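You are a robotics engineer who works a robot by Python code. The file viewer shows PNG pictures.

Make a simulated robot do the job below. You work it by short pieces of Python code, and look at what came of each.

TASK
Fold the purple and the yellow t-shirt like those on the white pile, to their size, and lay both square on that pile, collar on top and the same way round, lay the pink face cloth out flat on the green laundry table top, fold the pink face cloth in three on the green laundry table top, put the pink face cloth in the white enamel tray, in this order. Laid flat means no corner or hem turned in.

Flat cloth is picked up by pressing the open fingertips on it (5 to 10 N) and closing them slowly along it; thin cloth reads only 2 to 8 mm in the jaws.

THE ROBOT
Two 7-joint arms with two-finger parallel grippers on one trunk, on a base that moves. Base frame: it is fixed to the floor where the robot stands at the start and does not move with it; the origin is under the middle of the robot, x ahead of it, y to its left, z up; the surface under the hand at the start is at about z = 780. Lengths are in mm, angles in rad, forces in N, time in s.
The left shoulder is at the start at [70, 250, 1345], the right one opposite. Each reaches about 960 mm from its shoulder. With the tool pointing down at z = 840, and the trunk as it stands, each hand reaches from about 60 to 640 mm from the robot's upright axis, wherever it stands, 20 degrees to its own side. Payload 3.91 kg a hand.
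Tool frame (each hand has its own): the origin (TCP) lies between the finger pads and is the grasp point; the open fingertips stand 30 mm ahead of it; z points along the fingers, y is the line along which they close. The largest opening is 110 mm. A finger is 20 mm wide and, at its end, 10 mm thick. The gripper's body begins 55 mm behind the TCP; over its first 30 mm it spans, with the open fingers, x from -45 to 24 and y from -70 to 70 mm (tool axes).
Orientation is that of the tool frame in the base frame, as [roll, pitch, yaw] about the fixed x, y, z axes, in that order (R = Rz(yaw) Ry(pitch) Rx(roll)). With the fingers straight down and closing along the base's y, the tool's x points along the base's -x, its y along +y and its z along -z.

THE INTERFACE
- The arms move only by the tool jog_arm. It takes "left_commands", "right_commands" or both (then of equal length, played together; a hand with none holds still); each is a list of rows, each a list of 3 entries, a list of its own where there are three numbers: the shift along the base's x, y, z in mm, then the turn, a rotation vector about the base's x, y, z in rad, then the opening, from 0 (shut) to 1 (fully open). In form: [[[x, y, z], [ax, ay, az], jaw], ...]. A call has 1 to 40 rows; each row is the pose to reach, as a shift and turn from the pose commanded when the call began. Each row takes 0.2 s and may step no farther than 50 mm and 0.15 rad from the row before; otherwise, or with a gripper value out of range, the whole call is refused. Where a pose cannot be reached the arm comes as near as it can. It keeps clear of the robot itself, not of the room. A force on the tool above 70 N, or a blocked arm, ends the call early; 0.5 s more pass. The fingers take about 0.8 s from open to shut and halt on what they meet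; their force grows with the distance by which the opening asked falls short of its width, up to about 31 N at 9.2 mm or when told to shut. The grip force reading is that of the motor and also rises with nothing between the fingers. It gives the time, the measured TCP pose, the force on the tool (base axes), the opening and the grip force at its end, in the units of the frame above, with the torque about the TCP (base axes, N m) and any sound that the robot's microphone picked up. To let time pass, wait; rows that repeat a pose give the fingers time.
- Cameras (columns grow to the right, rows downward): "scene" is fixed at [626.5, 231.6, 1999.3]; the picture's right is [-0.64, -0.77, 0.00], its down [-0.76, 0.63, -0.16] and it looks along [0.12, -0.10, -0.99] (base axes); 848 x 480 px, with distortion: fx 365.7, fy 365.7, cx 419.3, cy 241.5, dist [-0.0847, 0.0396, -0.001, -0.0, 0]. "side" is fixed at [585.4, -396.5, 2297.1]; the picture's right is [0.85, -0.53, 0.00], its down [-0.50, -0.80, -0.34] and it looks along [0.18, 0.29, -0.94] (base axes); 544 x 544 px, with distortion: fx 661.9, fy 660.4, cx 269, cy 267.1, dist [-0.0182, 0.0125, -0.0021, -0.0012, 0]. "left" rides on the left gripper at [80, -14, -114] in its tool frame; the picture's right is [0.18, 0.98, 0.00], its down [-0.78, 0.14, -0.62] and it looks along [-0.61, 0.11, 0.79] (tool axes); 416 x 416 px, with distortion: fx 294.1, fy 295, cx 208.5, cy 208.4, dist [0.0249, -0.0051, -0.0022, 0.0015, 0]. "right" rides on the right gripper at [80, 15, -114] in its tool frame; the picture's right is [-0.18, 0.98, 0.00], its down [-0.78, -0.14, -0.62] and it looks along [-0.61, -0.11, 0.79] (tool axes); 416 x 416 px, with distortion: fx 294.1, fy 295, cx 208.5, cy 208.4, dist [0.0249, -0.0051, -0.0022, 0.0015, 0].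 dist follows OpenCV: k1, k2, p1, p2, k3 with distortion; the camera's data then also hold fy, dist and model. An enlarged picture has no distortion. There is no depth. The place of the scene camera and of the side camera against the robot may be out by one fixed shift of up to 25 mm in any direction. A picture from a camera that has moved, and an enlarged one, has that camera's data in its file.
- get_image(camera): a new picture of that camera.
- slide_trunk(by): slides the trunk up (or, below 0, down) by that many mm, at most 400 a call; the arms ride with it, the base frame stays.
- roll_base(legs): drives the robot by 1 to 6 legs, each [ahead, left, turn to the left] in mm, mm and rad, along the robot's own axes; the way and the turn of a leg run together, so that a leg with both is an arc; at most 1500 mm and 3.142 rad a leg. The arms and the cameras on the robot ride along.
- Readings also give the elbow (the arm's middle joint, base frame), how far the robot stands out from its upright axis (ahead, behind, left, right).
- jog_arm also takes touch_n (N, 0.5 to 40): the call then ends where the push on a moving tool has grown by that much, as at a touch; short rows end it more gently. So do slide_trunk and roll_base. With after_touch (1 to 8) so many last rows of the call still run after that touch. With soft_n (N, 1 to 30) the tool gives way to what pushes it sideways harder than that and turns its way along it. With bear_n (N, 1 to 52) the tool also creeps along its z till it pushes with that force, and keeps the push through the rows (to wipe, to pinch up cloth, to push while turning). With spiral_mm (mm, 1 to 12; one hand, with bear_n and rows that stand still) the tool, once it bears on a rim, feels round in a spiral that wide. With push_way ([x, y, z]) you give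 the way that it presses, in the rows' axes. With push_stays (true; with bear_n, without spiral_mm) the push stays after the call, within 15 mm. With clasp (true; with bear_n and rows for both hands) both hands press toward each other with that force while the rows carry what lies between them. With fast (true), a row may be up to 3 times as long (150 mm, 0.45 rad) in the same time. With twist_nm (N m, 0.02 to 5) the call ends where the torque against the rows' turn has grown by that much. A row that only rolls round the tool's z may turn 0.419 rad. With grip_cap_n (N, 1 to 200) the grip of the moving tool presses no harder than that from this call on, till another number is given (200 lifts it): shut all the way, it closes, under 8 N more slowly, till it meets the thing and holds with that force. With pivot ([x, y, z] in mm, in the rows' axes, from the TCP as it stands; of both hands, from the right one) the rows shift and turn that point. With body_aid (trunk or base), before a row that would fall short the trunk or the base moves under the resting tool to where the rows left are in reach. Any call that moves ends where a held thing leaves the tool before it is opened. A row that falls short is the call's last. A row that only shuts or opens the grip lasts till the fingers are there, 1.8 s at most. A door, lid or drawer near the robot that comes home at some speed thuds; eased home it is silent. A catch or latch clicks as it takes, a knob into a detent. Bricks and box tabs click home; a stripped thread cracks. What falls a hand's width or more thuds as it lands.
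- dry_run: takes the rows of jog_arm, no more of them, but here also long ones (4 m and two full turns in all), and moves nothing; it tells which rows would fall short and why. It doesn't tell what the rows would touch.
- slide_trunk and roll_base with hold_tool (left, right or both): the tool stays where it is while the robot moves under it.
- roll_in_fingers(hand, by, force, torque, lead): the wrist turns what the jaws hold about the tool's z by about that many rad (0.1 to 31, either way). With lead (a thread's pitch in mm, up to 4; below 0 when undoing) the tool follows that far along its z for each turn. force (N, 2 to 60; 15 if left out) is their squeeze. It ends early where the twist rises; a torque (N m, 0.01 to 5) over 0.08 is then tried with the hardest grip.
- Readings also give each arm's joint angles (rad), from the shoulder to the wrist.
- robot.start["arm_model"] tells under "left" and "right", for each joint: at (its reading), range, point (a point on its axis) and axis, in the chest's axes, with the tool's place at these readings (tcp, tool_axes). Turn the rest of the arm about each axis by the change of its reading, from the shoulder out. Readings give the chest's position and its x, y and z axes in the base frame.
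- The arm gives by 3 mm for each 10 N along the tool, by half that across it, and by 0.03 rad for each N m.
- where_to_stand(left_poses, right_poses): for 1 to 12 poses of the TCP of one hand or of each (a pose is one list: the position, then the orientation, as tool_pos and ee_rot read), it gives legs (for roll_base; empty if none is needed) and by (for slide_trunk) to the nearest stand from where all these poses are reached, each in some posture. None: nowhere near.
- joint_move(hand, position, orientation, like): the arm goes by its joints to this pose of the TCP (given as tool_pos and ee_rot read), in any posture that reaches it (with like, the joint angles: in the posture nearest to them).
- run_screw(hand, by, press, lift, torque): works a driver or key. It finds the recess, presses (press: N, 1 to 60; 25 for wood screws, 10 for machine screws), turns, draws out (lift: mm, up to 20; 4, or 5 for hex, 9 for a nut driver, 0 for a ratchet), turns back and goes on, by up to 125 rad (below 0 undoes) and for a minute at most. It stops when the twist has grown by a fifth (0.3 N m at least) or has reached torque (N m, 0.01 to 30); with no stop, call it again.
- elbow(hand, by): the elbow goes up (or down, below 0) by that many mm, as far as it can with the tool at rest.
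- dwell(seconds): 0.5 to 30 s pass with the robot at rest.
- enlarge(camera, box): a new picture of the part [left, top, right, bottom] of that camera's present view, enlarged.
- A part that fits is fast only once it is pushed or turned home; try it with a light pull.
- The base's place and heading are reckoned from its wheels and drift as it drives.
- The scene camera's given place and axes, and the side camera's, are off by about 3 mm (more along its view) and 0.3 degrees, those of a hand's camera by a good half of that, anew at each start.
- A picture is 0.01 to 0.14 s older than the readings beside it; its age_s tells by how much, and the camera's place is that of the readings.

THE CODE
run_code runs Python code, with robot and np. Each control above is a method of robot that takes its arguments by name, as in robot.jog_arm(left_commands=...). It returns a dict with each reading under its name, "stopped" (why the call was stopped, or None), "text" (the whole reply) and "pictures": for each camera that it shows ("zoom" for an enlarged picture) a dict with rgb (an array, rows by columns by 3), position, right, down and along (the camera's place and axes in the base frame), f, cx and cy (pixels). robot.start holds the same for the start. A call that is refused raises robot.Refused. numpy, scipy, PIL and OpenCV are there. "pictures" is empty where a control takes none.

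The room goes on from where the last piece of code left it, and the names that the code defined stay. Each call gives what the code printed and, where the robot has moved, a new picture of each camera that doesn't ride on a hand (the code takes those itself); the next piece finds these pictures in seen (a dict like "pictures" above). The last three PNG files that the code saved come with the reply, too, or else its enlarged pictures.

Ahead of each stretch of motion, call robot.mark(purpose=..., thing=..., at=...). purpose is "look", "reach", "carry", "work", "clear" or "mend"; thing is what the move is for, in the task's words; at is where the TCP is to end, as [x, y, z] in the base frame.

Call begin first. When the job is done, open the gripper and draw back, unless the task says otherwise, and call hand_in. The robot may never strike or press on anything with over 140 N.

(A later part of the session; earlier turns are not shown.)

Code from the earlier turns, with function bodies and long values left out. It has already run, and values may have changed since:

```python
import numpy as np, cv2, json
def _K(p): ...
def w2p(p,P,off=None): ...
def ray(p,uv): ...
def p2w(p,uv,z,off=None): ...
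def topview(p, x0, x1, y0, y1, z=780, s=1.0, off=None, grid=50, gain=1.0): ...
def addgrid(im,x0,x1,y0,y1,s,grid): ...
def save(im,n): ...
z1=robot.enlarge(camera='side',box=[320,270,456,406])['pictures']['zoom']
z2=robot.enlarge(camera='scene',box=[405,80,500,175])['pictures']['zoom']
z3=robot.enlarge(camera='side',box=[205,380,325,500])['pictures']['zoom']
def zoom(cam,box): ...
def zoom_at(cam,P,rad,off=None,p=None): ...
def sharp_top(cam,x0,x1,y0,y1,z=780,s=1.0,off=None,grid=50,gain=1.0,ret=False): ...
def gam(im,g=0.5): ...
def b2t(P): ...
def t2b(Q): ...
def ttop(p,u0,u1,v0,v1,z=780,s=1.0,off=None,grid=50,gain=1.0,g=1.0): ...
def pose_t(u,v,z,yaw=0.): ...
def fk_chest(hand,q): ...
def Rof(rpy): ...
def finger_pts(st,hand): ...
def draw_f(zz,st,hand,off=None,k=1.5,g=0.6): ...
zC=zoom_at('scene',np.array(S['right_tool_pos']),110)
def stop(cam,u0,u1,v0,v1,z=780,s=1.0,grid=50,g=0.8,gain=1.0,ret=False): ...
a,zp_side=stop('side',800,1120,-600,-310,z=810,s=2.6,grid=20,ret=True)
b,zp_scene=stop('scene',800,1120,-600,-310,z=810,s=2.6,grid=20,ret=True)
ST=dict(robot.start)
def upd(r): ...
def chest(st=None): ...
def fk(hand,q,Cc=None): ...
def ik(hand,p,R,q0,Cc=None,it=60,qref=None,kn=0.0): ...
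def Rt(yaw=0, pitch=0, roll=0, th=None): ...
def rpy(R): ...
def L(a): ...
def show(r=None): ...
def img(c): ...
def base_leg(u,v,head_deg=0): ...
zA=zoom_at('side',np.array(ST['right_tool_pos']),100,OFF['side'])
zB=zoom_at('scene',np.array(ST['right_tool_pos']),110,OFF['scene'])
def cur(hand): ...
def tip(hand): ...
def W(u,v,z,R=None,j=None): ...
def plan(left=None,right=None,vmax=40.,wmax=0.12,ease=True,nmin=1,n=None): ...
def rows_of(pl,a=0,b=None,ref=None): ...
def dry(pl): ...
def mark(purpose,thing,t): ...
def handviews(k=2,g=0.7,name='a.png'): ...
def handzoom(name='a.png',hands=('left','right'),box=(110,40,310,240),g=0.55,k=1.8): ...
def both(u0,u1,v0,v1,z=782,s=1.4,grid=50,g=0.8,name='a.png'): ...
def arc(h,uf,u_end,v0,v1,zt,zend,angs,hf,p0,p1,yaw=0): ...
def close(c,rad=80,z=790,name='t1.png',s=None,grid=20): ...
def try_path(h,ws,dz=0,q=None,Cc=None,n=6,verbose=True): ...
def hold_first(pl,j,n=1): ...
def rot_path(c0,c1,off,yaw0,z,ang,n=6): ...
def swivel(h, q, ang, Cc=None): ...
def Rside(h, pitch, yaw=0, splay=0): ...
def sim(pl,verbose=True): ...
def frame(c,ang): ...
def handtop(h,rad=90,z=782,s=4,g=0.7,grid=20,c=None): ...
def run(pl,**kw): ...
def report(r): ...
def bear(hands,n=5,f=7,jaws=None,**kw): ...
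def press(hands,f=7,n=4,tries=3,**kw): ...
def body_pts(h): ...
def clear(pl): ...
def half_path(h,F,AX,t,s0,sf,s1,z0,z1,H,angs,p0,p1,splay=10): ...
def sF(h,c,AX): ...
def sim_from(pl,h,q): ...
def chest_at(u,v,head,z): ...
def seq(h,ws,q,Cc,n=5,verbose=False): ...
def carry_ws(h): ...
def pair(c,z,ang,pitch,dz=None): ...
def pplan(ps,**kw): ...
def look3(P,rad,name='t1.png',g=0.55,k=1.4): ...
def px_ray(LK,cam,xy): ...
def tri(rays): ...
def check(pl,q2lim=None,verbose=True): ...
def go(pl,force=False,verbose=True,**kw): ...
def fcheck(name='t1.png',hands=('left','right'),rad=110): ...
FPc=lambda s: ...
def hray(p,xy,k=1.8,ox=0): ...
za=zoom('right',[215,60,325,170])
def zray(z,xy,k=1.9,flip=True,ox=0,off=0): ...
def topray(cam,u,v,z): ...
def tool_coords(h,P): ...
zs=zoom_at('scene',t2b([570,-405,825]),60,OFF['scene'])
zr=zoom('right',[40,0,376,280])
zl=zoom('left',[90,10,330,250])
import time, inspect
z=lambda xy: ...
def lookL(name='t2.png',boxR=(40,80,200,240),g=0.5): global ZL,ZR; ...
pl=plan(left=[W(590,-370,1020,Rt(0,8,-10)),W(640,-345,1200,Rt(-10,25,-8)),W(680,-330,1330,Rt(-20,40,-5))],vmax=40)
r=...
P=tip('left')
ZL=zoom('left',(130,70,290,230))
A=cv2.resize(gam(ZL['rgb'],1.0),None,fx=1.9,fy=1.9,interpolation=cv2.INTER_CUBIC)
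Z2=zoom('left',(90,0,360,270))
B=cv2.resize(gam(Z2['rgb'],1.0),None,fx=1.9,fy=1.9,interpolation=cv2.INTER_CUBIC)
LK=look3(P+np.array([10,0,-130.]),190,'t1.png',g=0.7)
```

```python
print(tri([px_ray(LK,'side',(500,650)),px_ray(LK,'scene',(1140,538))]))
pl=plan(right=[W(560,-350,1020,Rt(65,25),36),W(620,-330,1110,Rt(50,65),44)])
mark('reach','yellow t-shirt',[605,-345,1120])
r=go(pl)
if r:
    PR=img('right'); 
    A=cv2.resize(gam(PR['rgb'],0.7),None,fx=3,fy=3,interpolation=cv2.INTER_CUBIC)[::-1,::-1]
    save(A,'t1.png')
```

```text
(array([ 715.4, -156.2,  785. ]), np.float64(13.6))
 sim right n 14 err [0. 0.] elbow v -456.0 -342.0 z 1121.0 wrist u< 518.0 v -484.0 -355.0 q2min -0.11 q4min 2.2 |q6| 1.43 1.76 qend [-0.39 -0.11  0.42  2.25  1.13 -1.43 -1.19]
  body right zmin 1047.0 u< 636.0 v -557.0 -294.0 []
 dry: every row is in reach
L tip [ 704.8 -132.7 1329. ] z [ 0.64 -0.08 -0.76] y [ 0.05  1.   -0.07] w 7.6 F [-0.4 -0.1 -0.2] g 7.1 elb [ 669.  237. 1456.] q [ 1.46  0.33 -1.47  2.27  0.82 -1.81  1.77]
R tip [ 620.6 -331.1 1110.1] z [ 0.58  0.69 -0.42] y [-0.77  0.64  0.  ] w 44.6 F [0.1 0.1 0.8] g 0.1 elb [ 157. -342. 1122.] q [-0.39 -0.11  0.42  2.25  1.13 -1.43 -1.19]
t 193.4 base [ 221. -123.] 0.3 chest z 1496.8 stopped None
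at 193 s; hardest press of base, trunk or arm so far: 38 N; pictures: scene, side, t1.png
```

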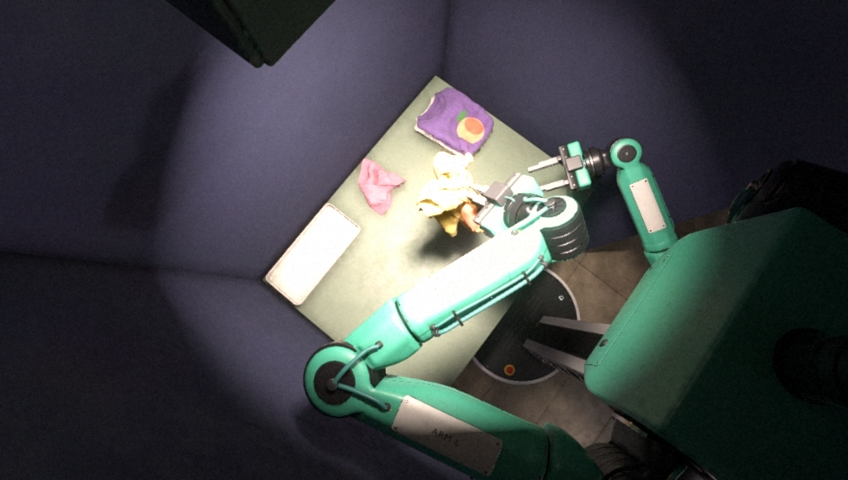

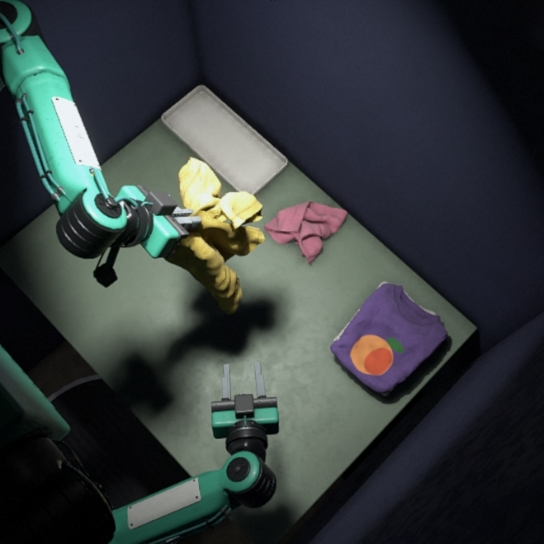

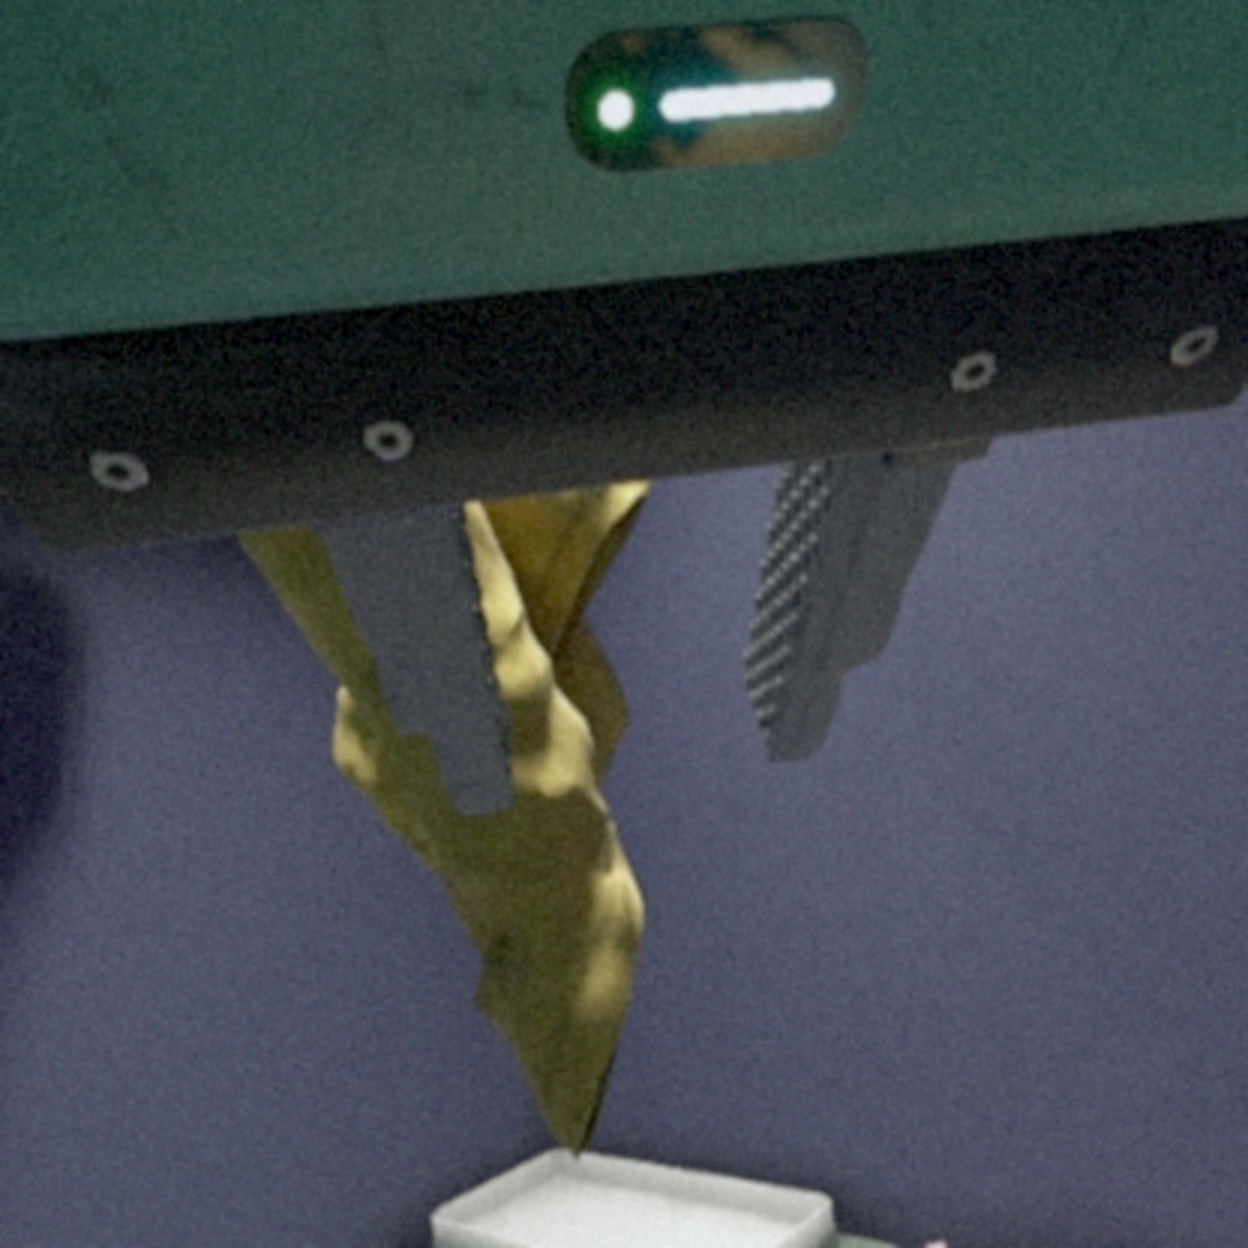

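```python
ZR=zoom('right',(170,10,340,180)); A=cv2.resize(gam(ZR['rgb'],0.55),None,fx=1.9,fy=1.9,interpolation=cv2.INTER_CUBIC)[::-1,::-1]
ZR2=zoom('right',(170,110,350,290)); B=cv2.resize(gam(ZR2['rgb'],0.55),None,fx=1.9,fy=1.9,interpolation=cv2.INTER_CUBIC)[::-1,::-1]
save(np.hstack([A,B]),'t2.png')
o,d=hray(PR,(1247-578,1247-1157),3)
for s in range(300,460,20): print(b2t(o+d*s).round())
LK=look3(np.array([715,-150,1060.]),150,'t1.png',g=0.6)
```

```text
[ 684. -224. 1008.]
[ 696. -210. 1001.]
[ 708. -195.  995.]
[ 720. -180.  989.]
[ 732. -165.  983.]
[ 744. -150.  977.]
[ 756. -136.  971.]
[ 768. -121.  965.]
at 193 s; hardest press of base, trunk or arm so far: 38 N; pictures: t2.png, t1.png
```

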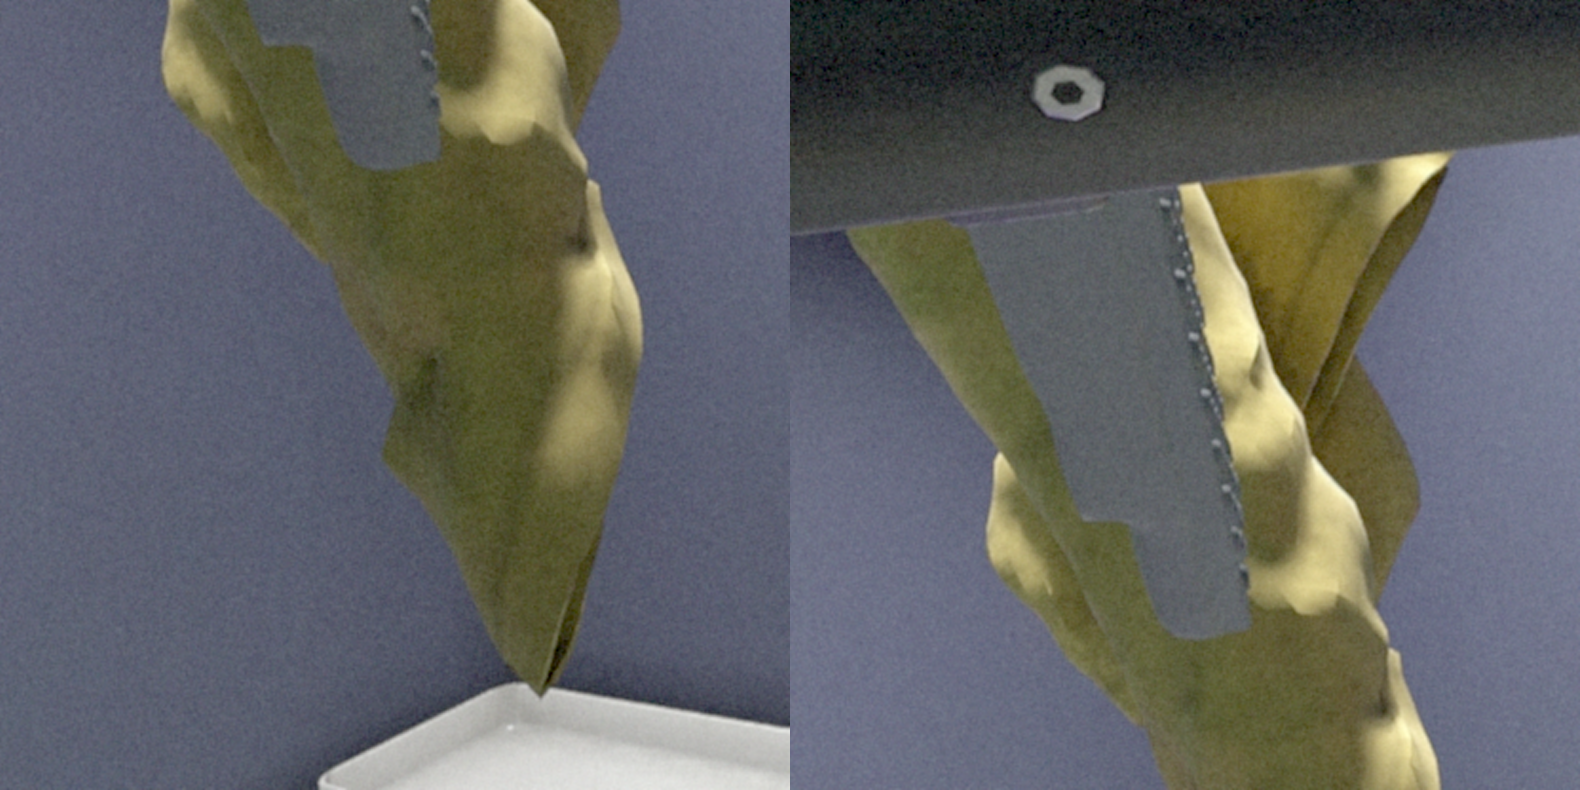

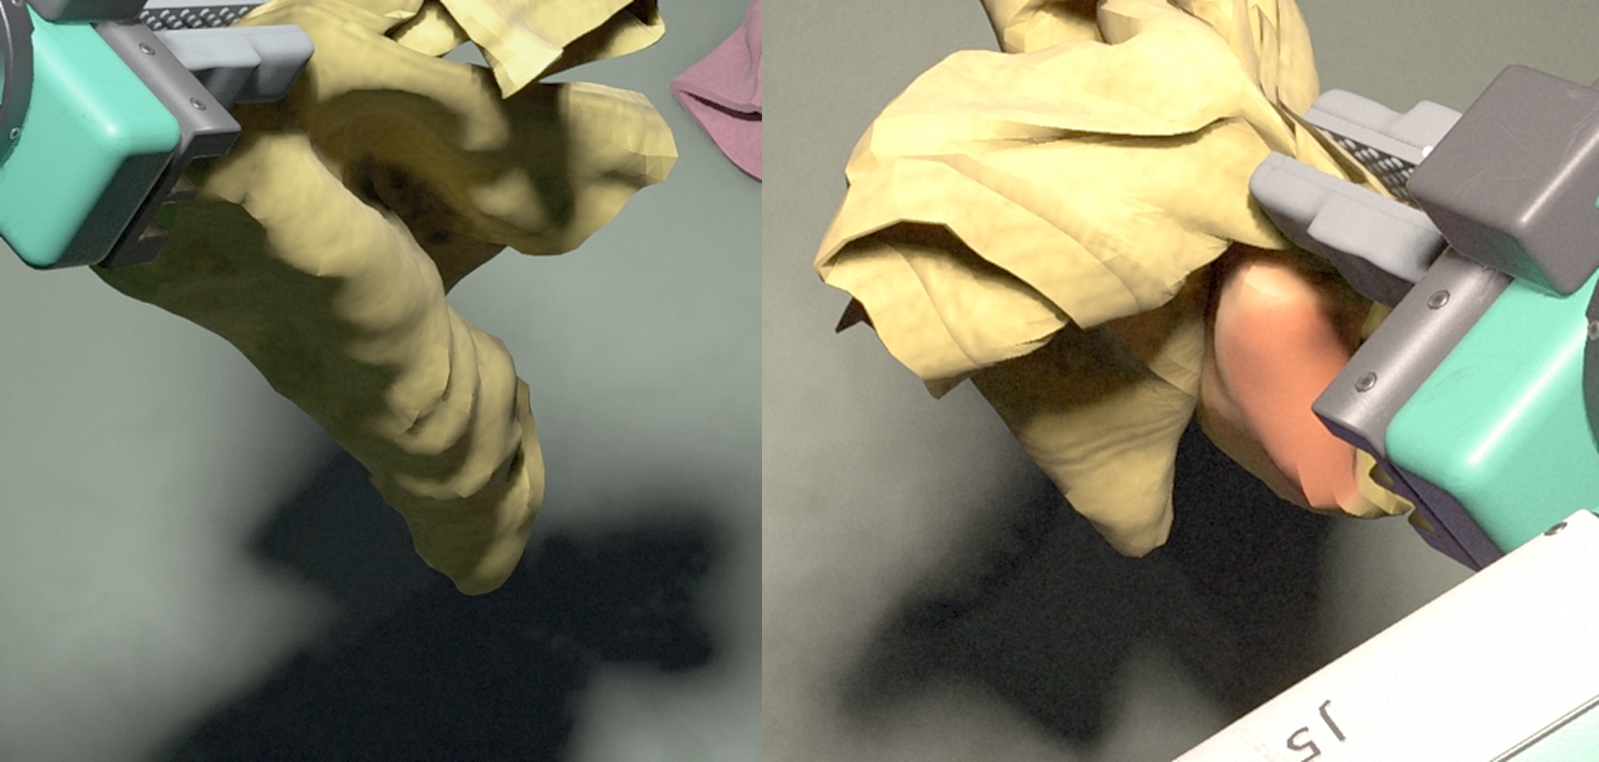

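```python
pl=plan(left=[W(715,-135,1275,Rt(-72,40,0))],right=[W(615,-335,1115,Rt(52,65),100)],wmax=0.1)
mark('look','yellow t-shirt',[710,-117,1298])
r=go(pl)
def lookR(name='t2.png',g=0.6,k=3.6,rows=(0,270)):
    global PR
    PR=img('right'); A=cv2.resize(gam(PR['rgb'],g),None,fx=k,fy=k,interpolation=cv2.INTER_CUBIC)[:int(rows[1]*k)][::-1,::-1]
    save(A,name)
if r:
    time.sleep(2)
    ZR=zoom('right',(100,0,370,270)); A=cv2.resize(gam(ZR['rgb'],0.6),None,fx=2.6,fy=2.6,interpolation=cv2.INTER_CUBIC)[::-1,::-1]; save(A,'t2.png')
    LK=look3(np.array([715,-150,1120.]),190,'t1.png',g=0.7)
```

```text
sim left n 16 err [0.01 0.  ] elbow v 242.0 364.0 z 1452.0 wrist u< 666.0 v -111.0 -1.0 q2min 0.34 q4min 2.15 |q6| 0.85 1.78 qend [ 1.47  0.68 -1.61  2.15  1.27 -0.85  0.27]
 sim right n 16 err [0. 0.] elbow v -353.0 -342.0 z 1121.0 wrist u< 488.0 v -492.0 -483.0 q2min -0.11 q4min 2.25 |q6| 1.43 1.46 qend [-0.39 -0.08  0.43  2.25  1.17 -1.46 -1.19]
  arms min axis distance 387.0
  body left zmin 1311.0 u< 775.0 v -195.0 73.0 ['elbow-wall']
  body right zmin 1078.0 u< 637.0 v -565.0 -331.0 []
 dry: every row is in reach
NOT RUN
at 193 s; hardest press of base, trunk or arm so far: 38 N; pictures: scene, side
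```

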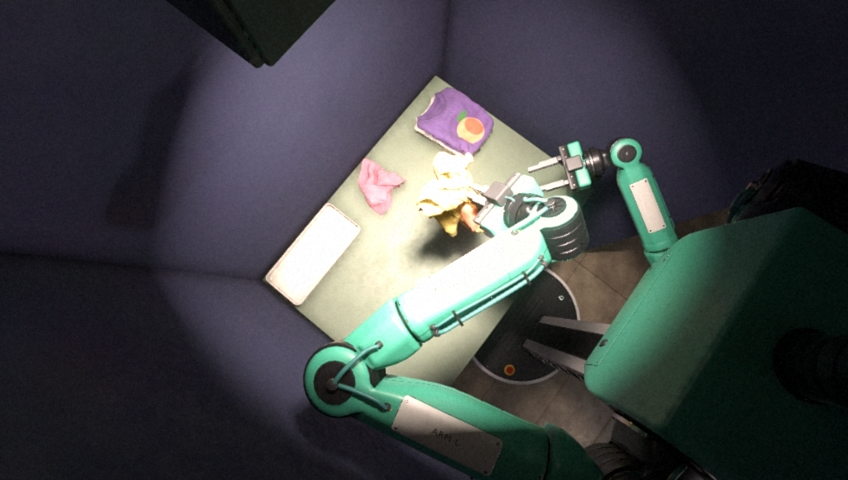

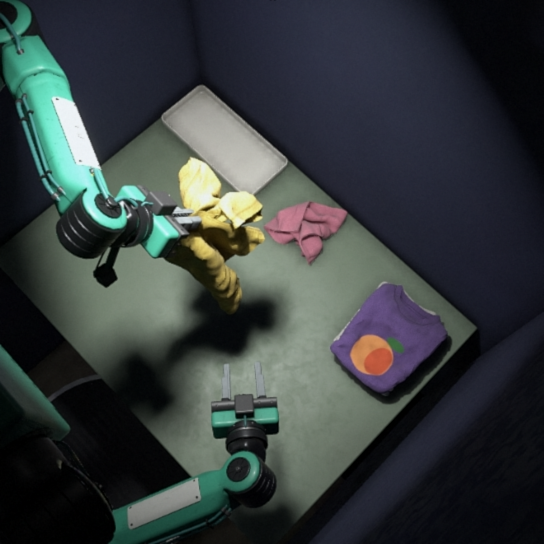

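```python
for (u,v,z_,yaw,pit) in [(760,-190,1250,-72,25),(770,-170,1230,-75,25),(740,-170,1200,-75,20),(780,-200,1270,-75,35)]:
    pl=plan(left=[W(u,v,z_,Rt(yaw,pit,0))],wmax=0.1); print(u,v,z_,yaw,pit); check(pl)
```

```text
760 -190 1250 -72 25
 sim left n 16 err [0. 0.] elbow v 240.0 281.0 z 1454.0 wrist u< 726.0 v -113.0 -89.0 q2min 0.33 q4min 1.85 |q6| 1.14 1.78 qend [ 1.45  0.39 -1.56  1.85  1.37 -1.14  0.21]
  body left zmin 1317.0 u< 828.0 v -216.0 -20.0 []
770 -170 1230 -75 25
 sim left n 17 err [0. 0.] elbow v 241.0 296.0 z 1449.0 wrist u< 741.0 v -112.0 -73.0 q2min 0.34 q4min 1.83 |q6| 1.09 1.78 qend [ 1.44  0.44 -1.59  1.83  1.4  -1.1   0.08]
  body left zmin 1297.0 u< 839.0 v -201.0 -3.0 ['elbow-wall']
740 -170 1200 -75 20
 sim left n 17 err [0. 0.] elbow v 240.0 287.0 z 1441.0 wrist u< 715.0 v -113.0 -84.0 q2min 0.33 q4min 1.87 |q6| 1.15 1.79 qend [ 1.42  0.4  -1.64  1.87  1.34 -1.15  0.17]
  body left zmin 1272.0 u< 811.0 v -205.0 -16.0 []
780 -200 1270 -75 35
 sim left n 16 err [0. 0.] elbow v 240.0 296.0 z 1454.0 wrist u< 742.0 v -112.0 -73.0 q2min 0.33 q4min 1.83 |q6| 0.96 1.78 qend [ 1.46  0.44 -1.56  1.83  1.41 -0.96  0.09]
  body left zmin 1320.0 u< 845.0 v -209.0 -0.0 ['elbow-wall']
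at 193 s; hardest press of base, trunk or arm so far: 38 N; pictures: none, as the robot has not moved
```

```python
pl=plan(left=[W(755,-185,1250,Rt(-72,25,0))],right=[W(620,-335,1095,Rt(44,65),100)],wmax=0.1)
mark('look','yellow t-shirt',[751,-173,1277])
r=go(pl)
if r:
    time.sleep(2)
    ZR=zoom('right',(90,0,360,270)); A=cv2.resize(gam(ZR['rgb'],0.6),None,fx=2.6,fy=2.6,interpolation=cv2.INTER_CUBIC)[::-1,::-1]; save(A,'t2.png')
    LK=look3(np.array([755,-200,1120.]),190,'t1.png',g=0.7)
```

```text
sim left n 16 err [0. 0.] elbow v 240.0 285.0 z 1454.0 wrist u< 721.0 v -113.0 -86.0 q2min 0.33 q4min 1.87 |q6| 1.14 1.78 qend [ 1.45  0.41 -1.56  1.87  1.36 -1.14  0.22]
 sim right n 16 err [0.01 0.  ] elbow v -341.0 -316.0 z 1122.0 wrist u< 488.0 v -483.0 -473.0 q2min -0.17 q4min 2.25 |q6| 1.34 1.43 qend [-0.43 -0.17  0.43  2.25  1.09 -1.34 -1.22]
  arms min axis distance 382.0
  body left zmin 1317.0 u< 823.0 v -212.0 -17.0 []
  body right zmin 1062.0 u< 637.0 v -557.0 -325.0 []
 dry: every row is in reach
L tip [ 754.1 -184.8 1250.1] z [ 0.13 -0.41 -0.9 ] y [ 0.95  0.31 -0.  ] w 7.4 F [-0.1 -0.3 -0.3] g 6.9 elb [ 658.  270. 1448.] q [ 1.44  0.41 -1.54  1.87  1.35 -1.15  0.22]
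R tip [ 620.  -335.  1095.4] z [ 0.65  0.63 -0.42] y [-0.69  0.72 -0.  ] w 98.7 F [0.2 0.4 1.1] g 0.0 elb [ 139. -324. 1131.] q [-0.44 -0.15  0.41  2.24  1.09 -1.32 -1.21]
t 197.6 base [ 221. -123.] 0.3 chest z 1497.6 stopped None
at 198 s; hardest press of base, trunk or arm so far: 38 N; pictures: scene, side, t2.png, t1.png
```

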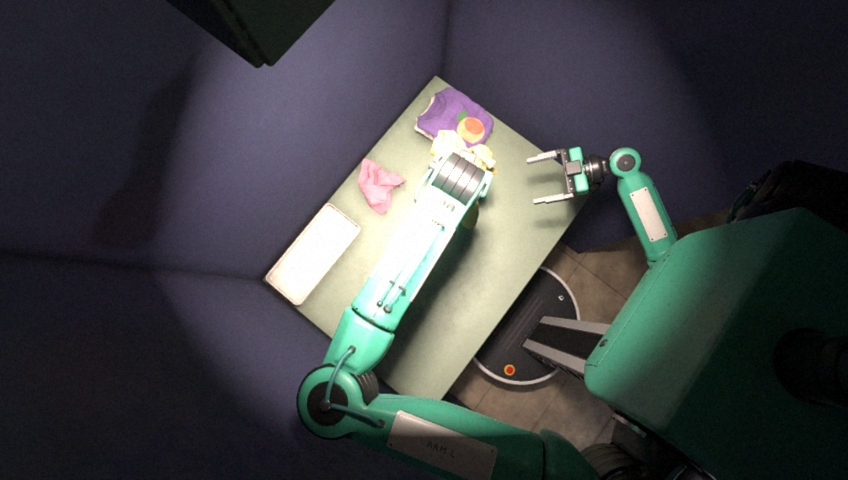

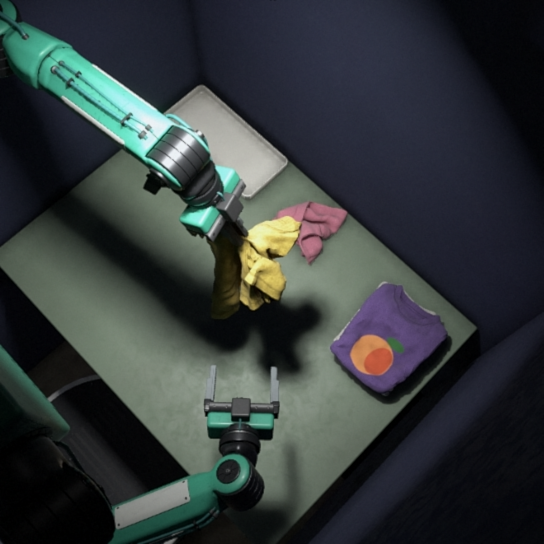

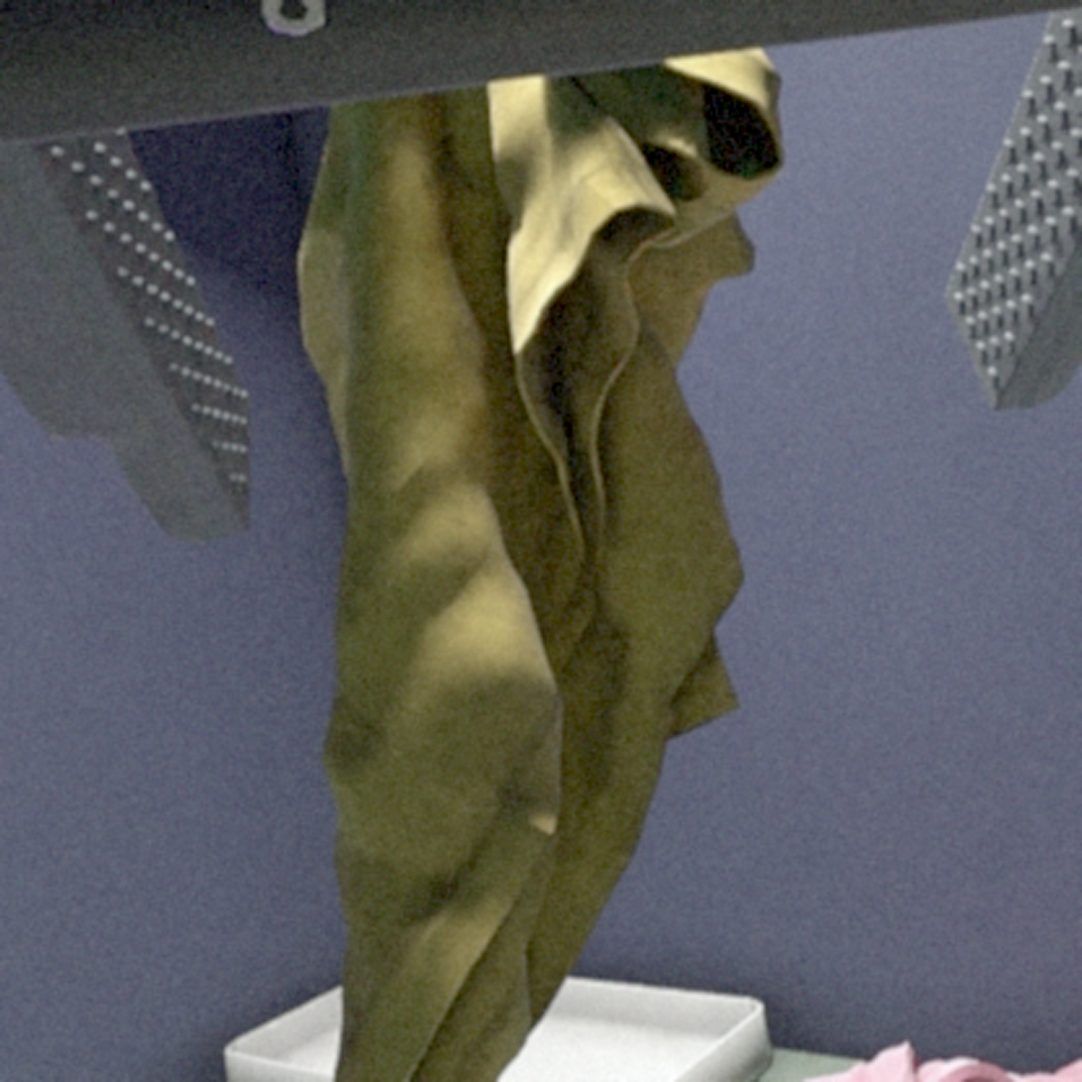

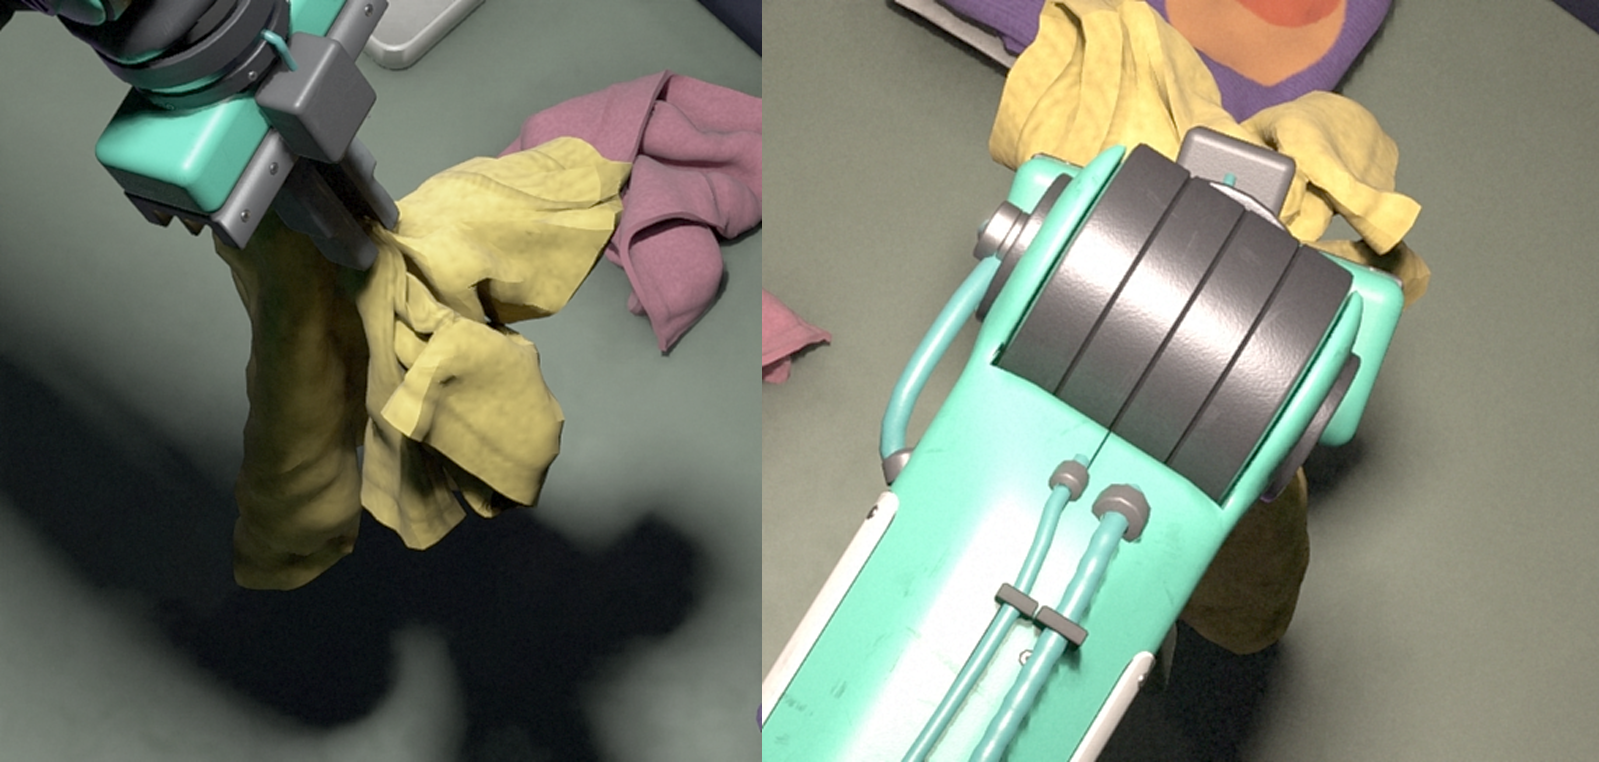

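```python
import os
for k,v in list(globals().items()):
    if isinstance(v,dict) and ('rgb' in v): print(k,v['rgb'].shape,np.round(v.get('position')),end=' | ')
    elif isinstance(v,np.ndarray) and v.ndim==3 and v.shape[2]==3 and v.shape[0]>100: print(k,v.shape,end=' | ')
print(os.getcwd(),os.listdir('.'))
Z1=zoom('right',(150,150,280,280)); Z2=zoom('right',(160,0,310,150))
save(np.hstack([cv2.resize(gam(z_['rgb'],0.5),None,fx=1.9,fy=1.9,interpolation=cv2.INTER_CUBIC)[::-1,::-1] for z_ in (Z1,Z2)]),'t2.png')
handviews(1.9,0.7,'t1.png')
```

```text
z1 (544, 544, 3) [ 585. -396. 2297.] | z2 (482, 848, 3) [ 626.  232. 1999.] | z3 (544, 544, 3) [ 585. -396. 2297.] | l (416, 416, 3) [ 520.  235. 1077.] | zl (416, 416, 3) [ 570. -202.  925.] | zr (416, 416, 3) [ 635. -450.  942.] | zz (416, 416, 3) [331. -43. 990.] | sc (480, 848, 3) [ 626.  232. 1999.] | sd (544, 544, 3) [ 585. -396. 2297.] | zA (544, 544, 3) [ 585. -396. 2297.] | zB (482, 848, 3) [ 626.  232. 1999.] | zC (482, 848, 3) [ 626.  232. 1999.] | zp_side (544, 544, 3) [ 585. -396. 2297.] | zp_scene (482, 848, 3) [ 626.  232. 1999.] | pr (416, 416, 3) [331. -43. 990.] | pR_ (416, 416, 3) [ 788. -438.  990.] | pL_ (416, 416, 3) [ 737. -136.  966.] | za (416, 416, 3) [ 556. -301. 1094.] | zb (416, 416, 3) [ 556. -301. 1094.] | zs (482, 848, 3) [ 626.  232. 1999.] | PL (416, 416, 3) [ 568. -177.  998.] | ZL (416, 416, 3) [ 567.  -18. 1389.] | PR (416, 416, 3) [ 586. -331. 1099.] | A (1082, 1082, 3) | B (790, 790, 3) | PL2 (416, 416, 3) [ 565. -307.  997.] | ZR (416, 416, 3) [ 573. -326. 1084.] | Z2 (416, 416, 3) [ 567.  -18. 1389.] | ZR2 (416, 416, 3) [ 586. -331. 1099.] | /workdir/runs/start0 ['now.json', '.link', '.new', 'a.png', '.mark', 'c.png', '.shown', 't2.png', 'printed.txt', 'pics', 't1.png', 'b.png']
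at 198 s; hardest press of base, trunk or arm so far: 38 N; pictures: t2.png, t1.png
```

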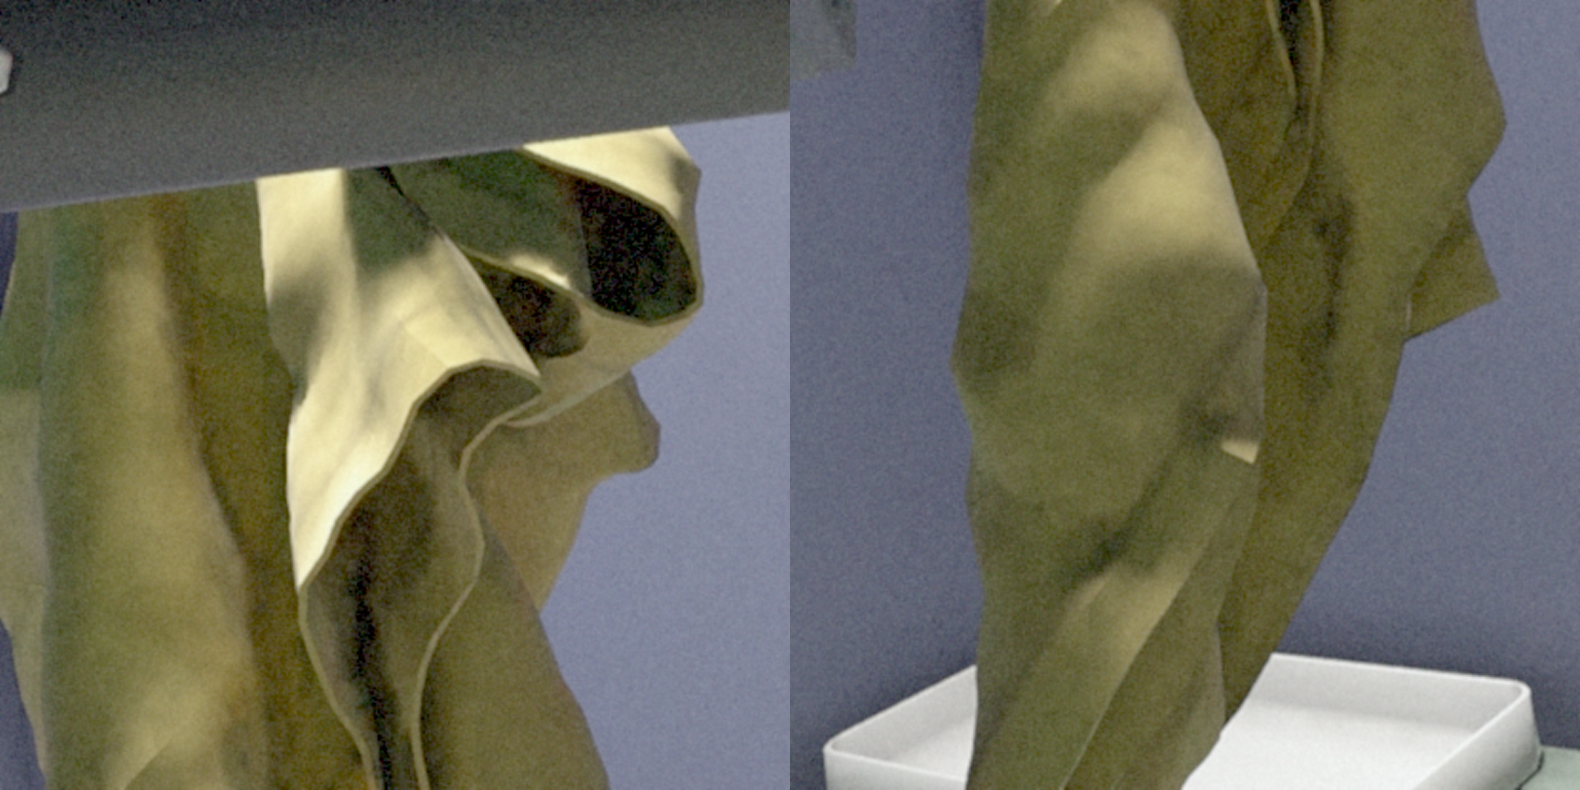

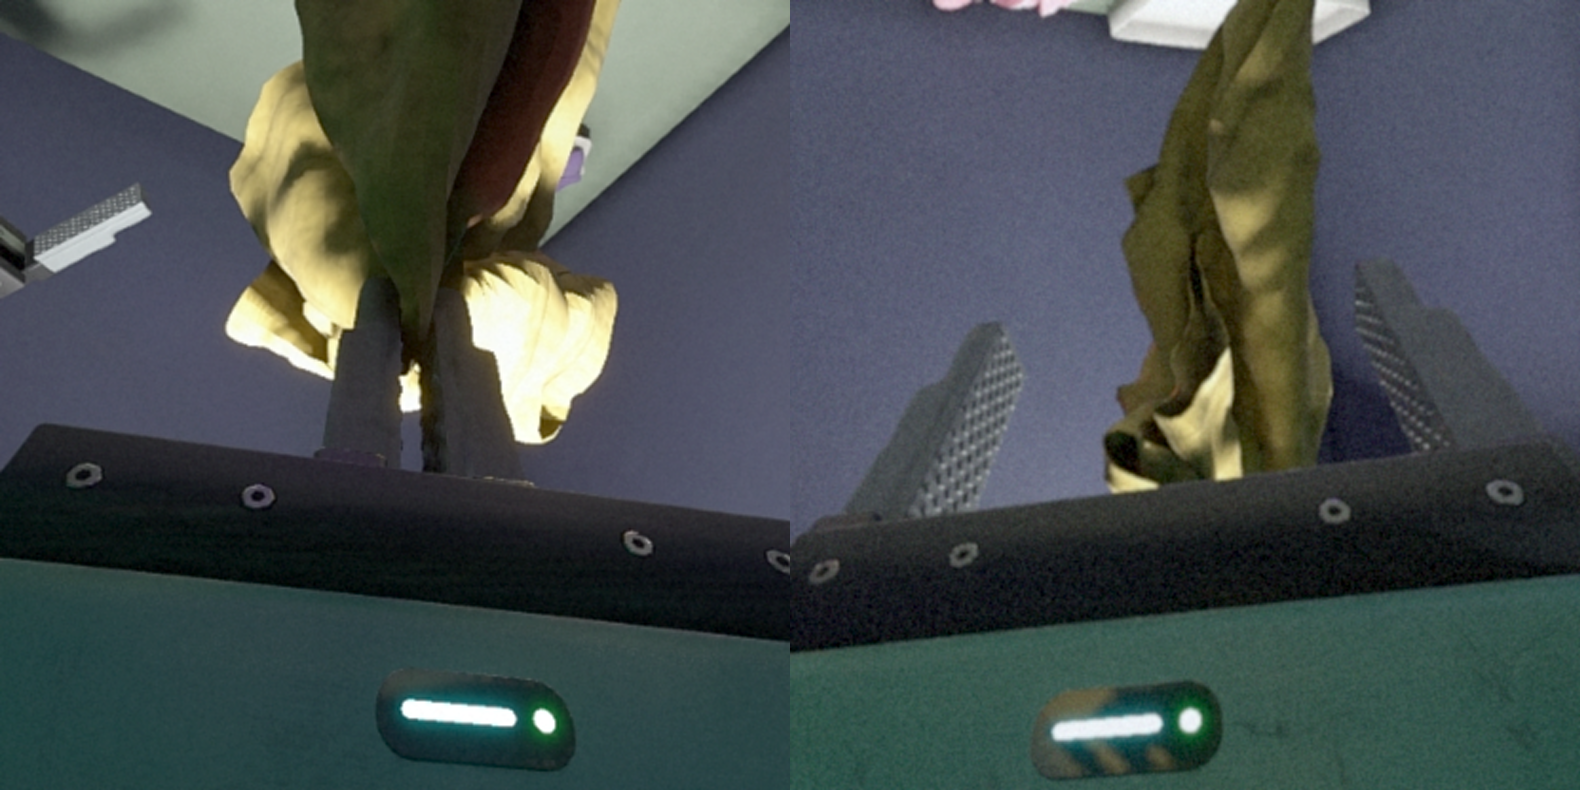

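```python
def sq(p,s=520):
    a=p['rgb']; h,w=a.shape[:2]; x0=(w-h)//2
    return cv2.resize(gam(a[:,x0:x0+h],0.7),(s,s),interpolation=cv2.INTER_CUBIC)
save(np.vstack([np.hstack([sq(z1),sq(z2),sq(z3)]),np.hstack([sq(zA),sq(zB),sq(zC)])]),'t1.png')
save(np.vstack([np.hstack([sq(zp_side),sq(zp_scene),sq(zs)]),np.hstack([sq(zl),sq(zr),sq(za)])]),'t2.png')
```

```text
at 198 s; hardest press of base, trunk or arm so far: 38 N; pictures: t1.png, t2.png
```

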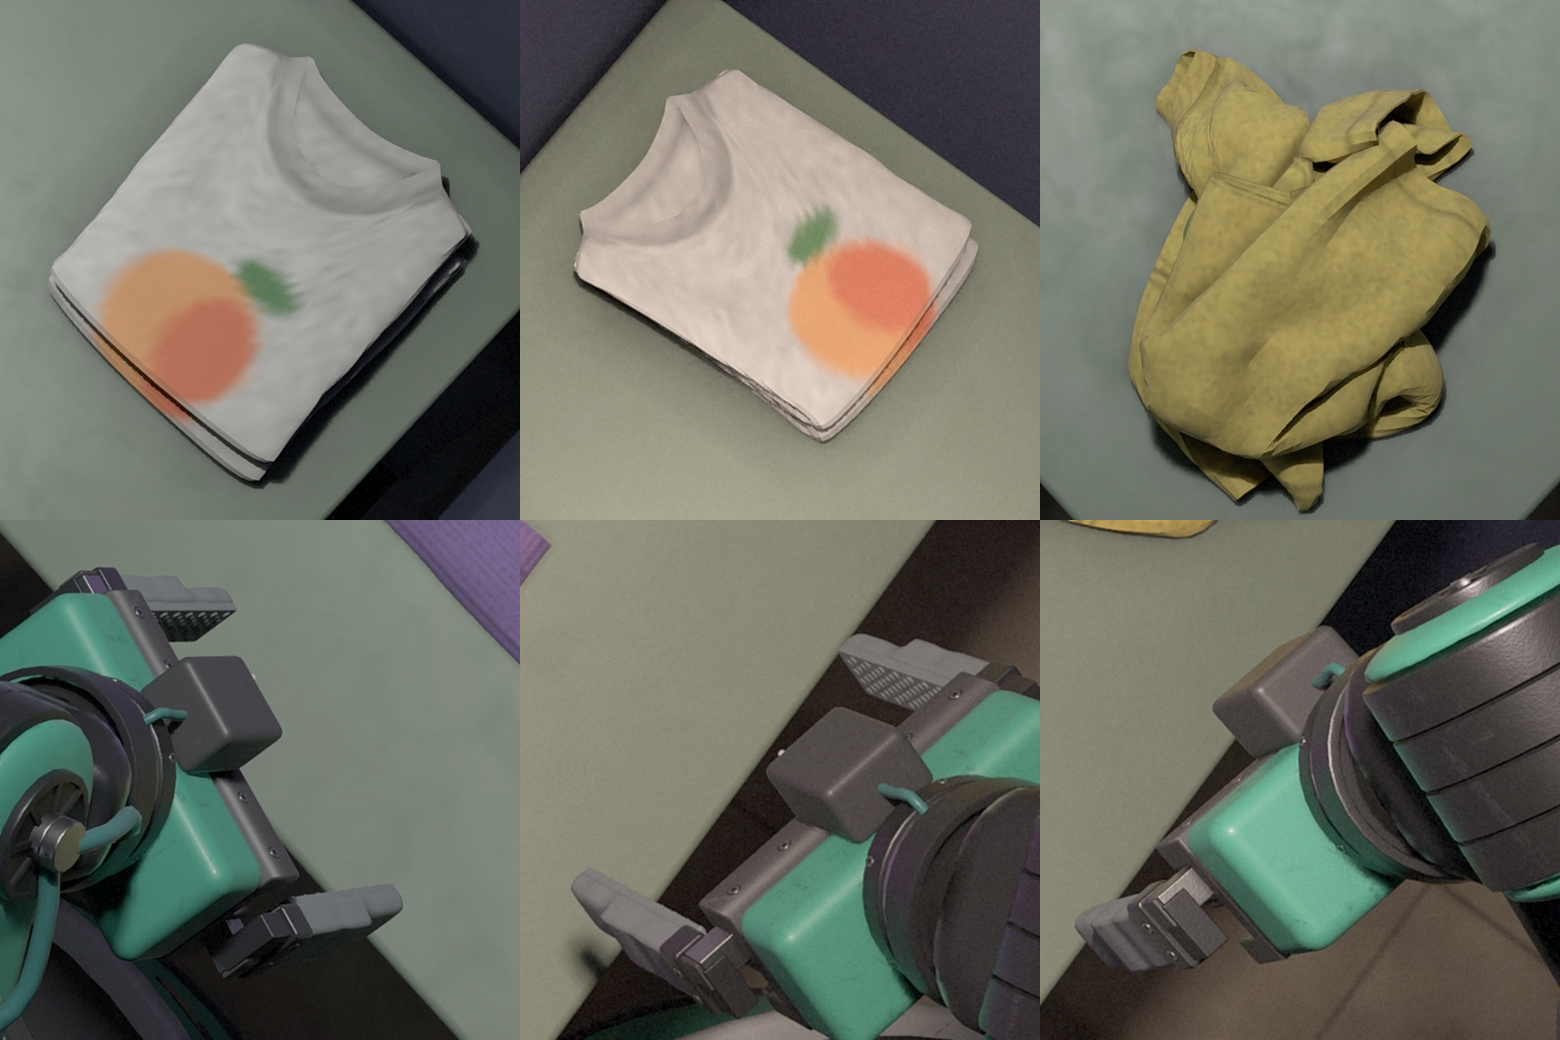

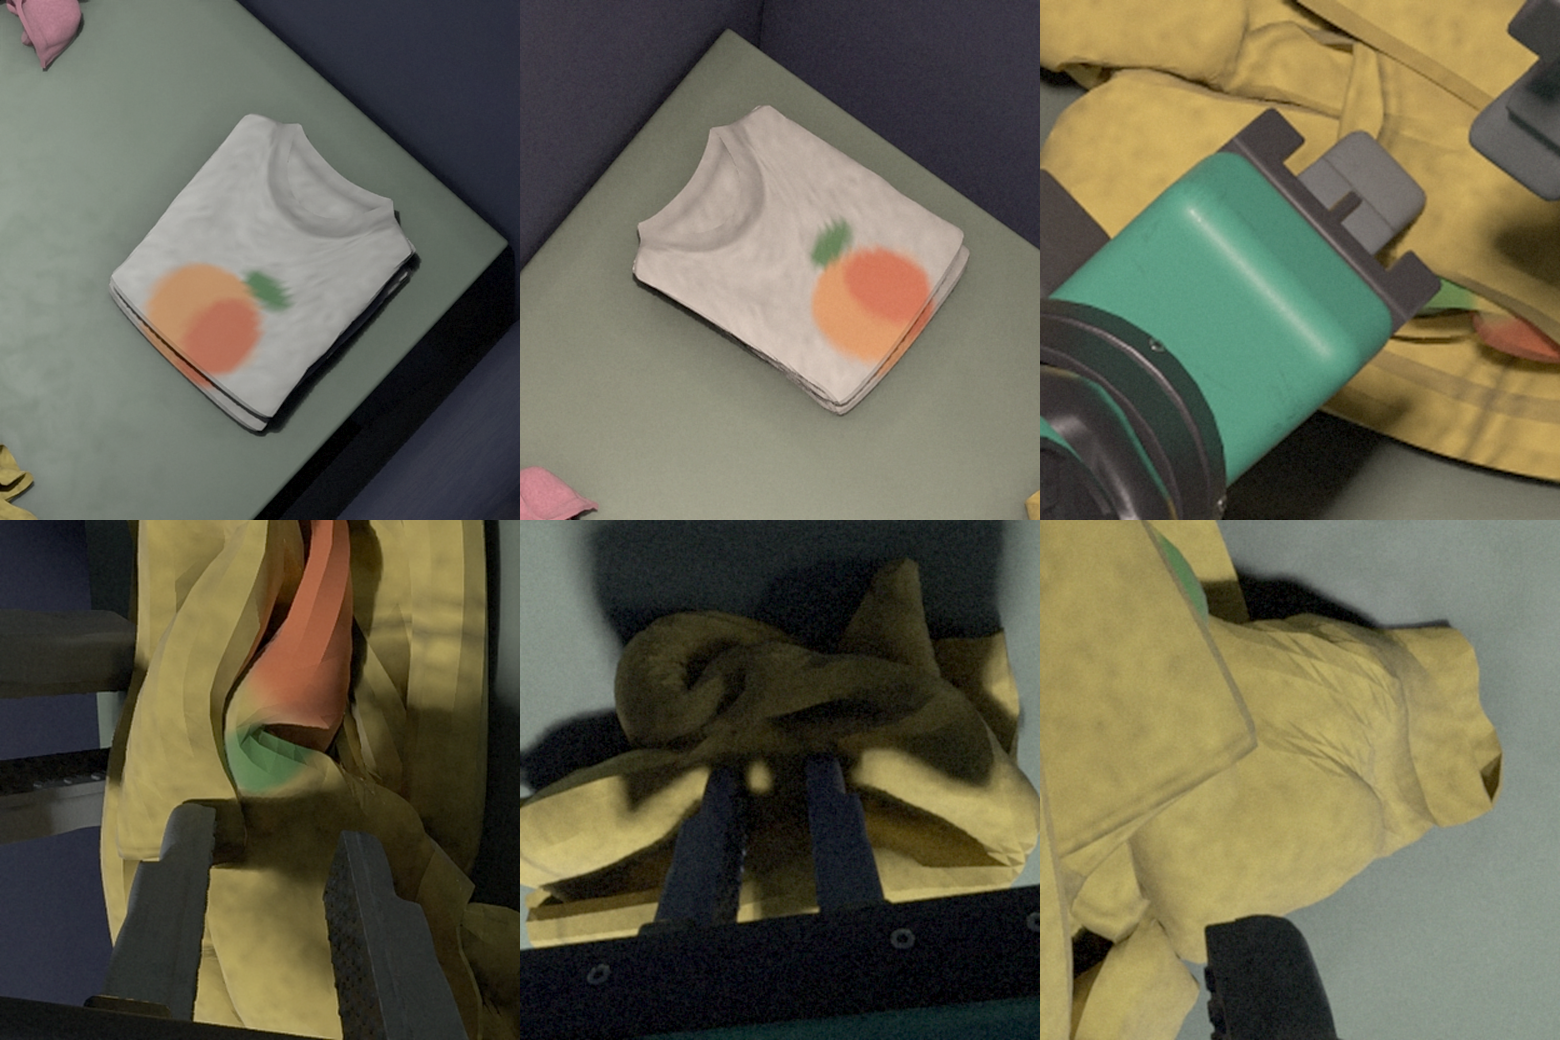

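```python
ZR0=ZR; 
pl=plan(right=[W(688,-312,1060,Rt(52,67),70)],vmax=25)
mark('reach','yellow t-shirt',[671,-334,1072])
r=go(pl)
if r:
    ZR=zoom('right',(90,0,360,270)); A=cv2.resize(gam(ZR['rgb'],0.55),None,fx=2.6,fy=2.6,interpolation=cv2.INTER_CUBIC)[::-1,::-1]; save(A,'t2.png')
```

```text
sim right n 5 err [0. 0.] elbow v -351.0 -328.0 z 1106.0 wrist u< 559.0 v -473.0 -472.0 q2min -0.14 q4min 1.99 |q6| 1.32 1.34 qend [-0.25 -0.08  0.34  1.99  1.12 -1.34 -1.29]
  body right zmin 1022.0 u< 706.0 v -547.0 -317.0 []
 dry: every row is in reach
L tip [ 754.4 -185.2 1250. ] z [ 0.13 -0.4  -0.91] y [ 0.95  0.31 -0.  ] w 7.4 F [-0.3 -0.  -0.1] g 6.9 elb [ 658.  270. 1452.] q [ 1.45  0.41 -1.55  1.87  1.36 -1.14  0.21]
R tip [ 688.3 -312.1 1059.1] z [ 0.57  0.73 -0.39] y [-0.79  0.61 -0.  ] w 69.7 F [0.1 0.2 0.4] g 0.1 elb [ 213. -351. 1106.] q [-0.25 -0.08  0.34  1.99  1.12 -1.34 -1.29]
t 199.3 base [ 221. -123.] 0.3 chest z 1497.0 stopped None
at 199 s; hardest press of base, trunk or arm so far: 38 N; pictures: scene, side, t2.png
```

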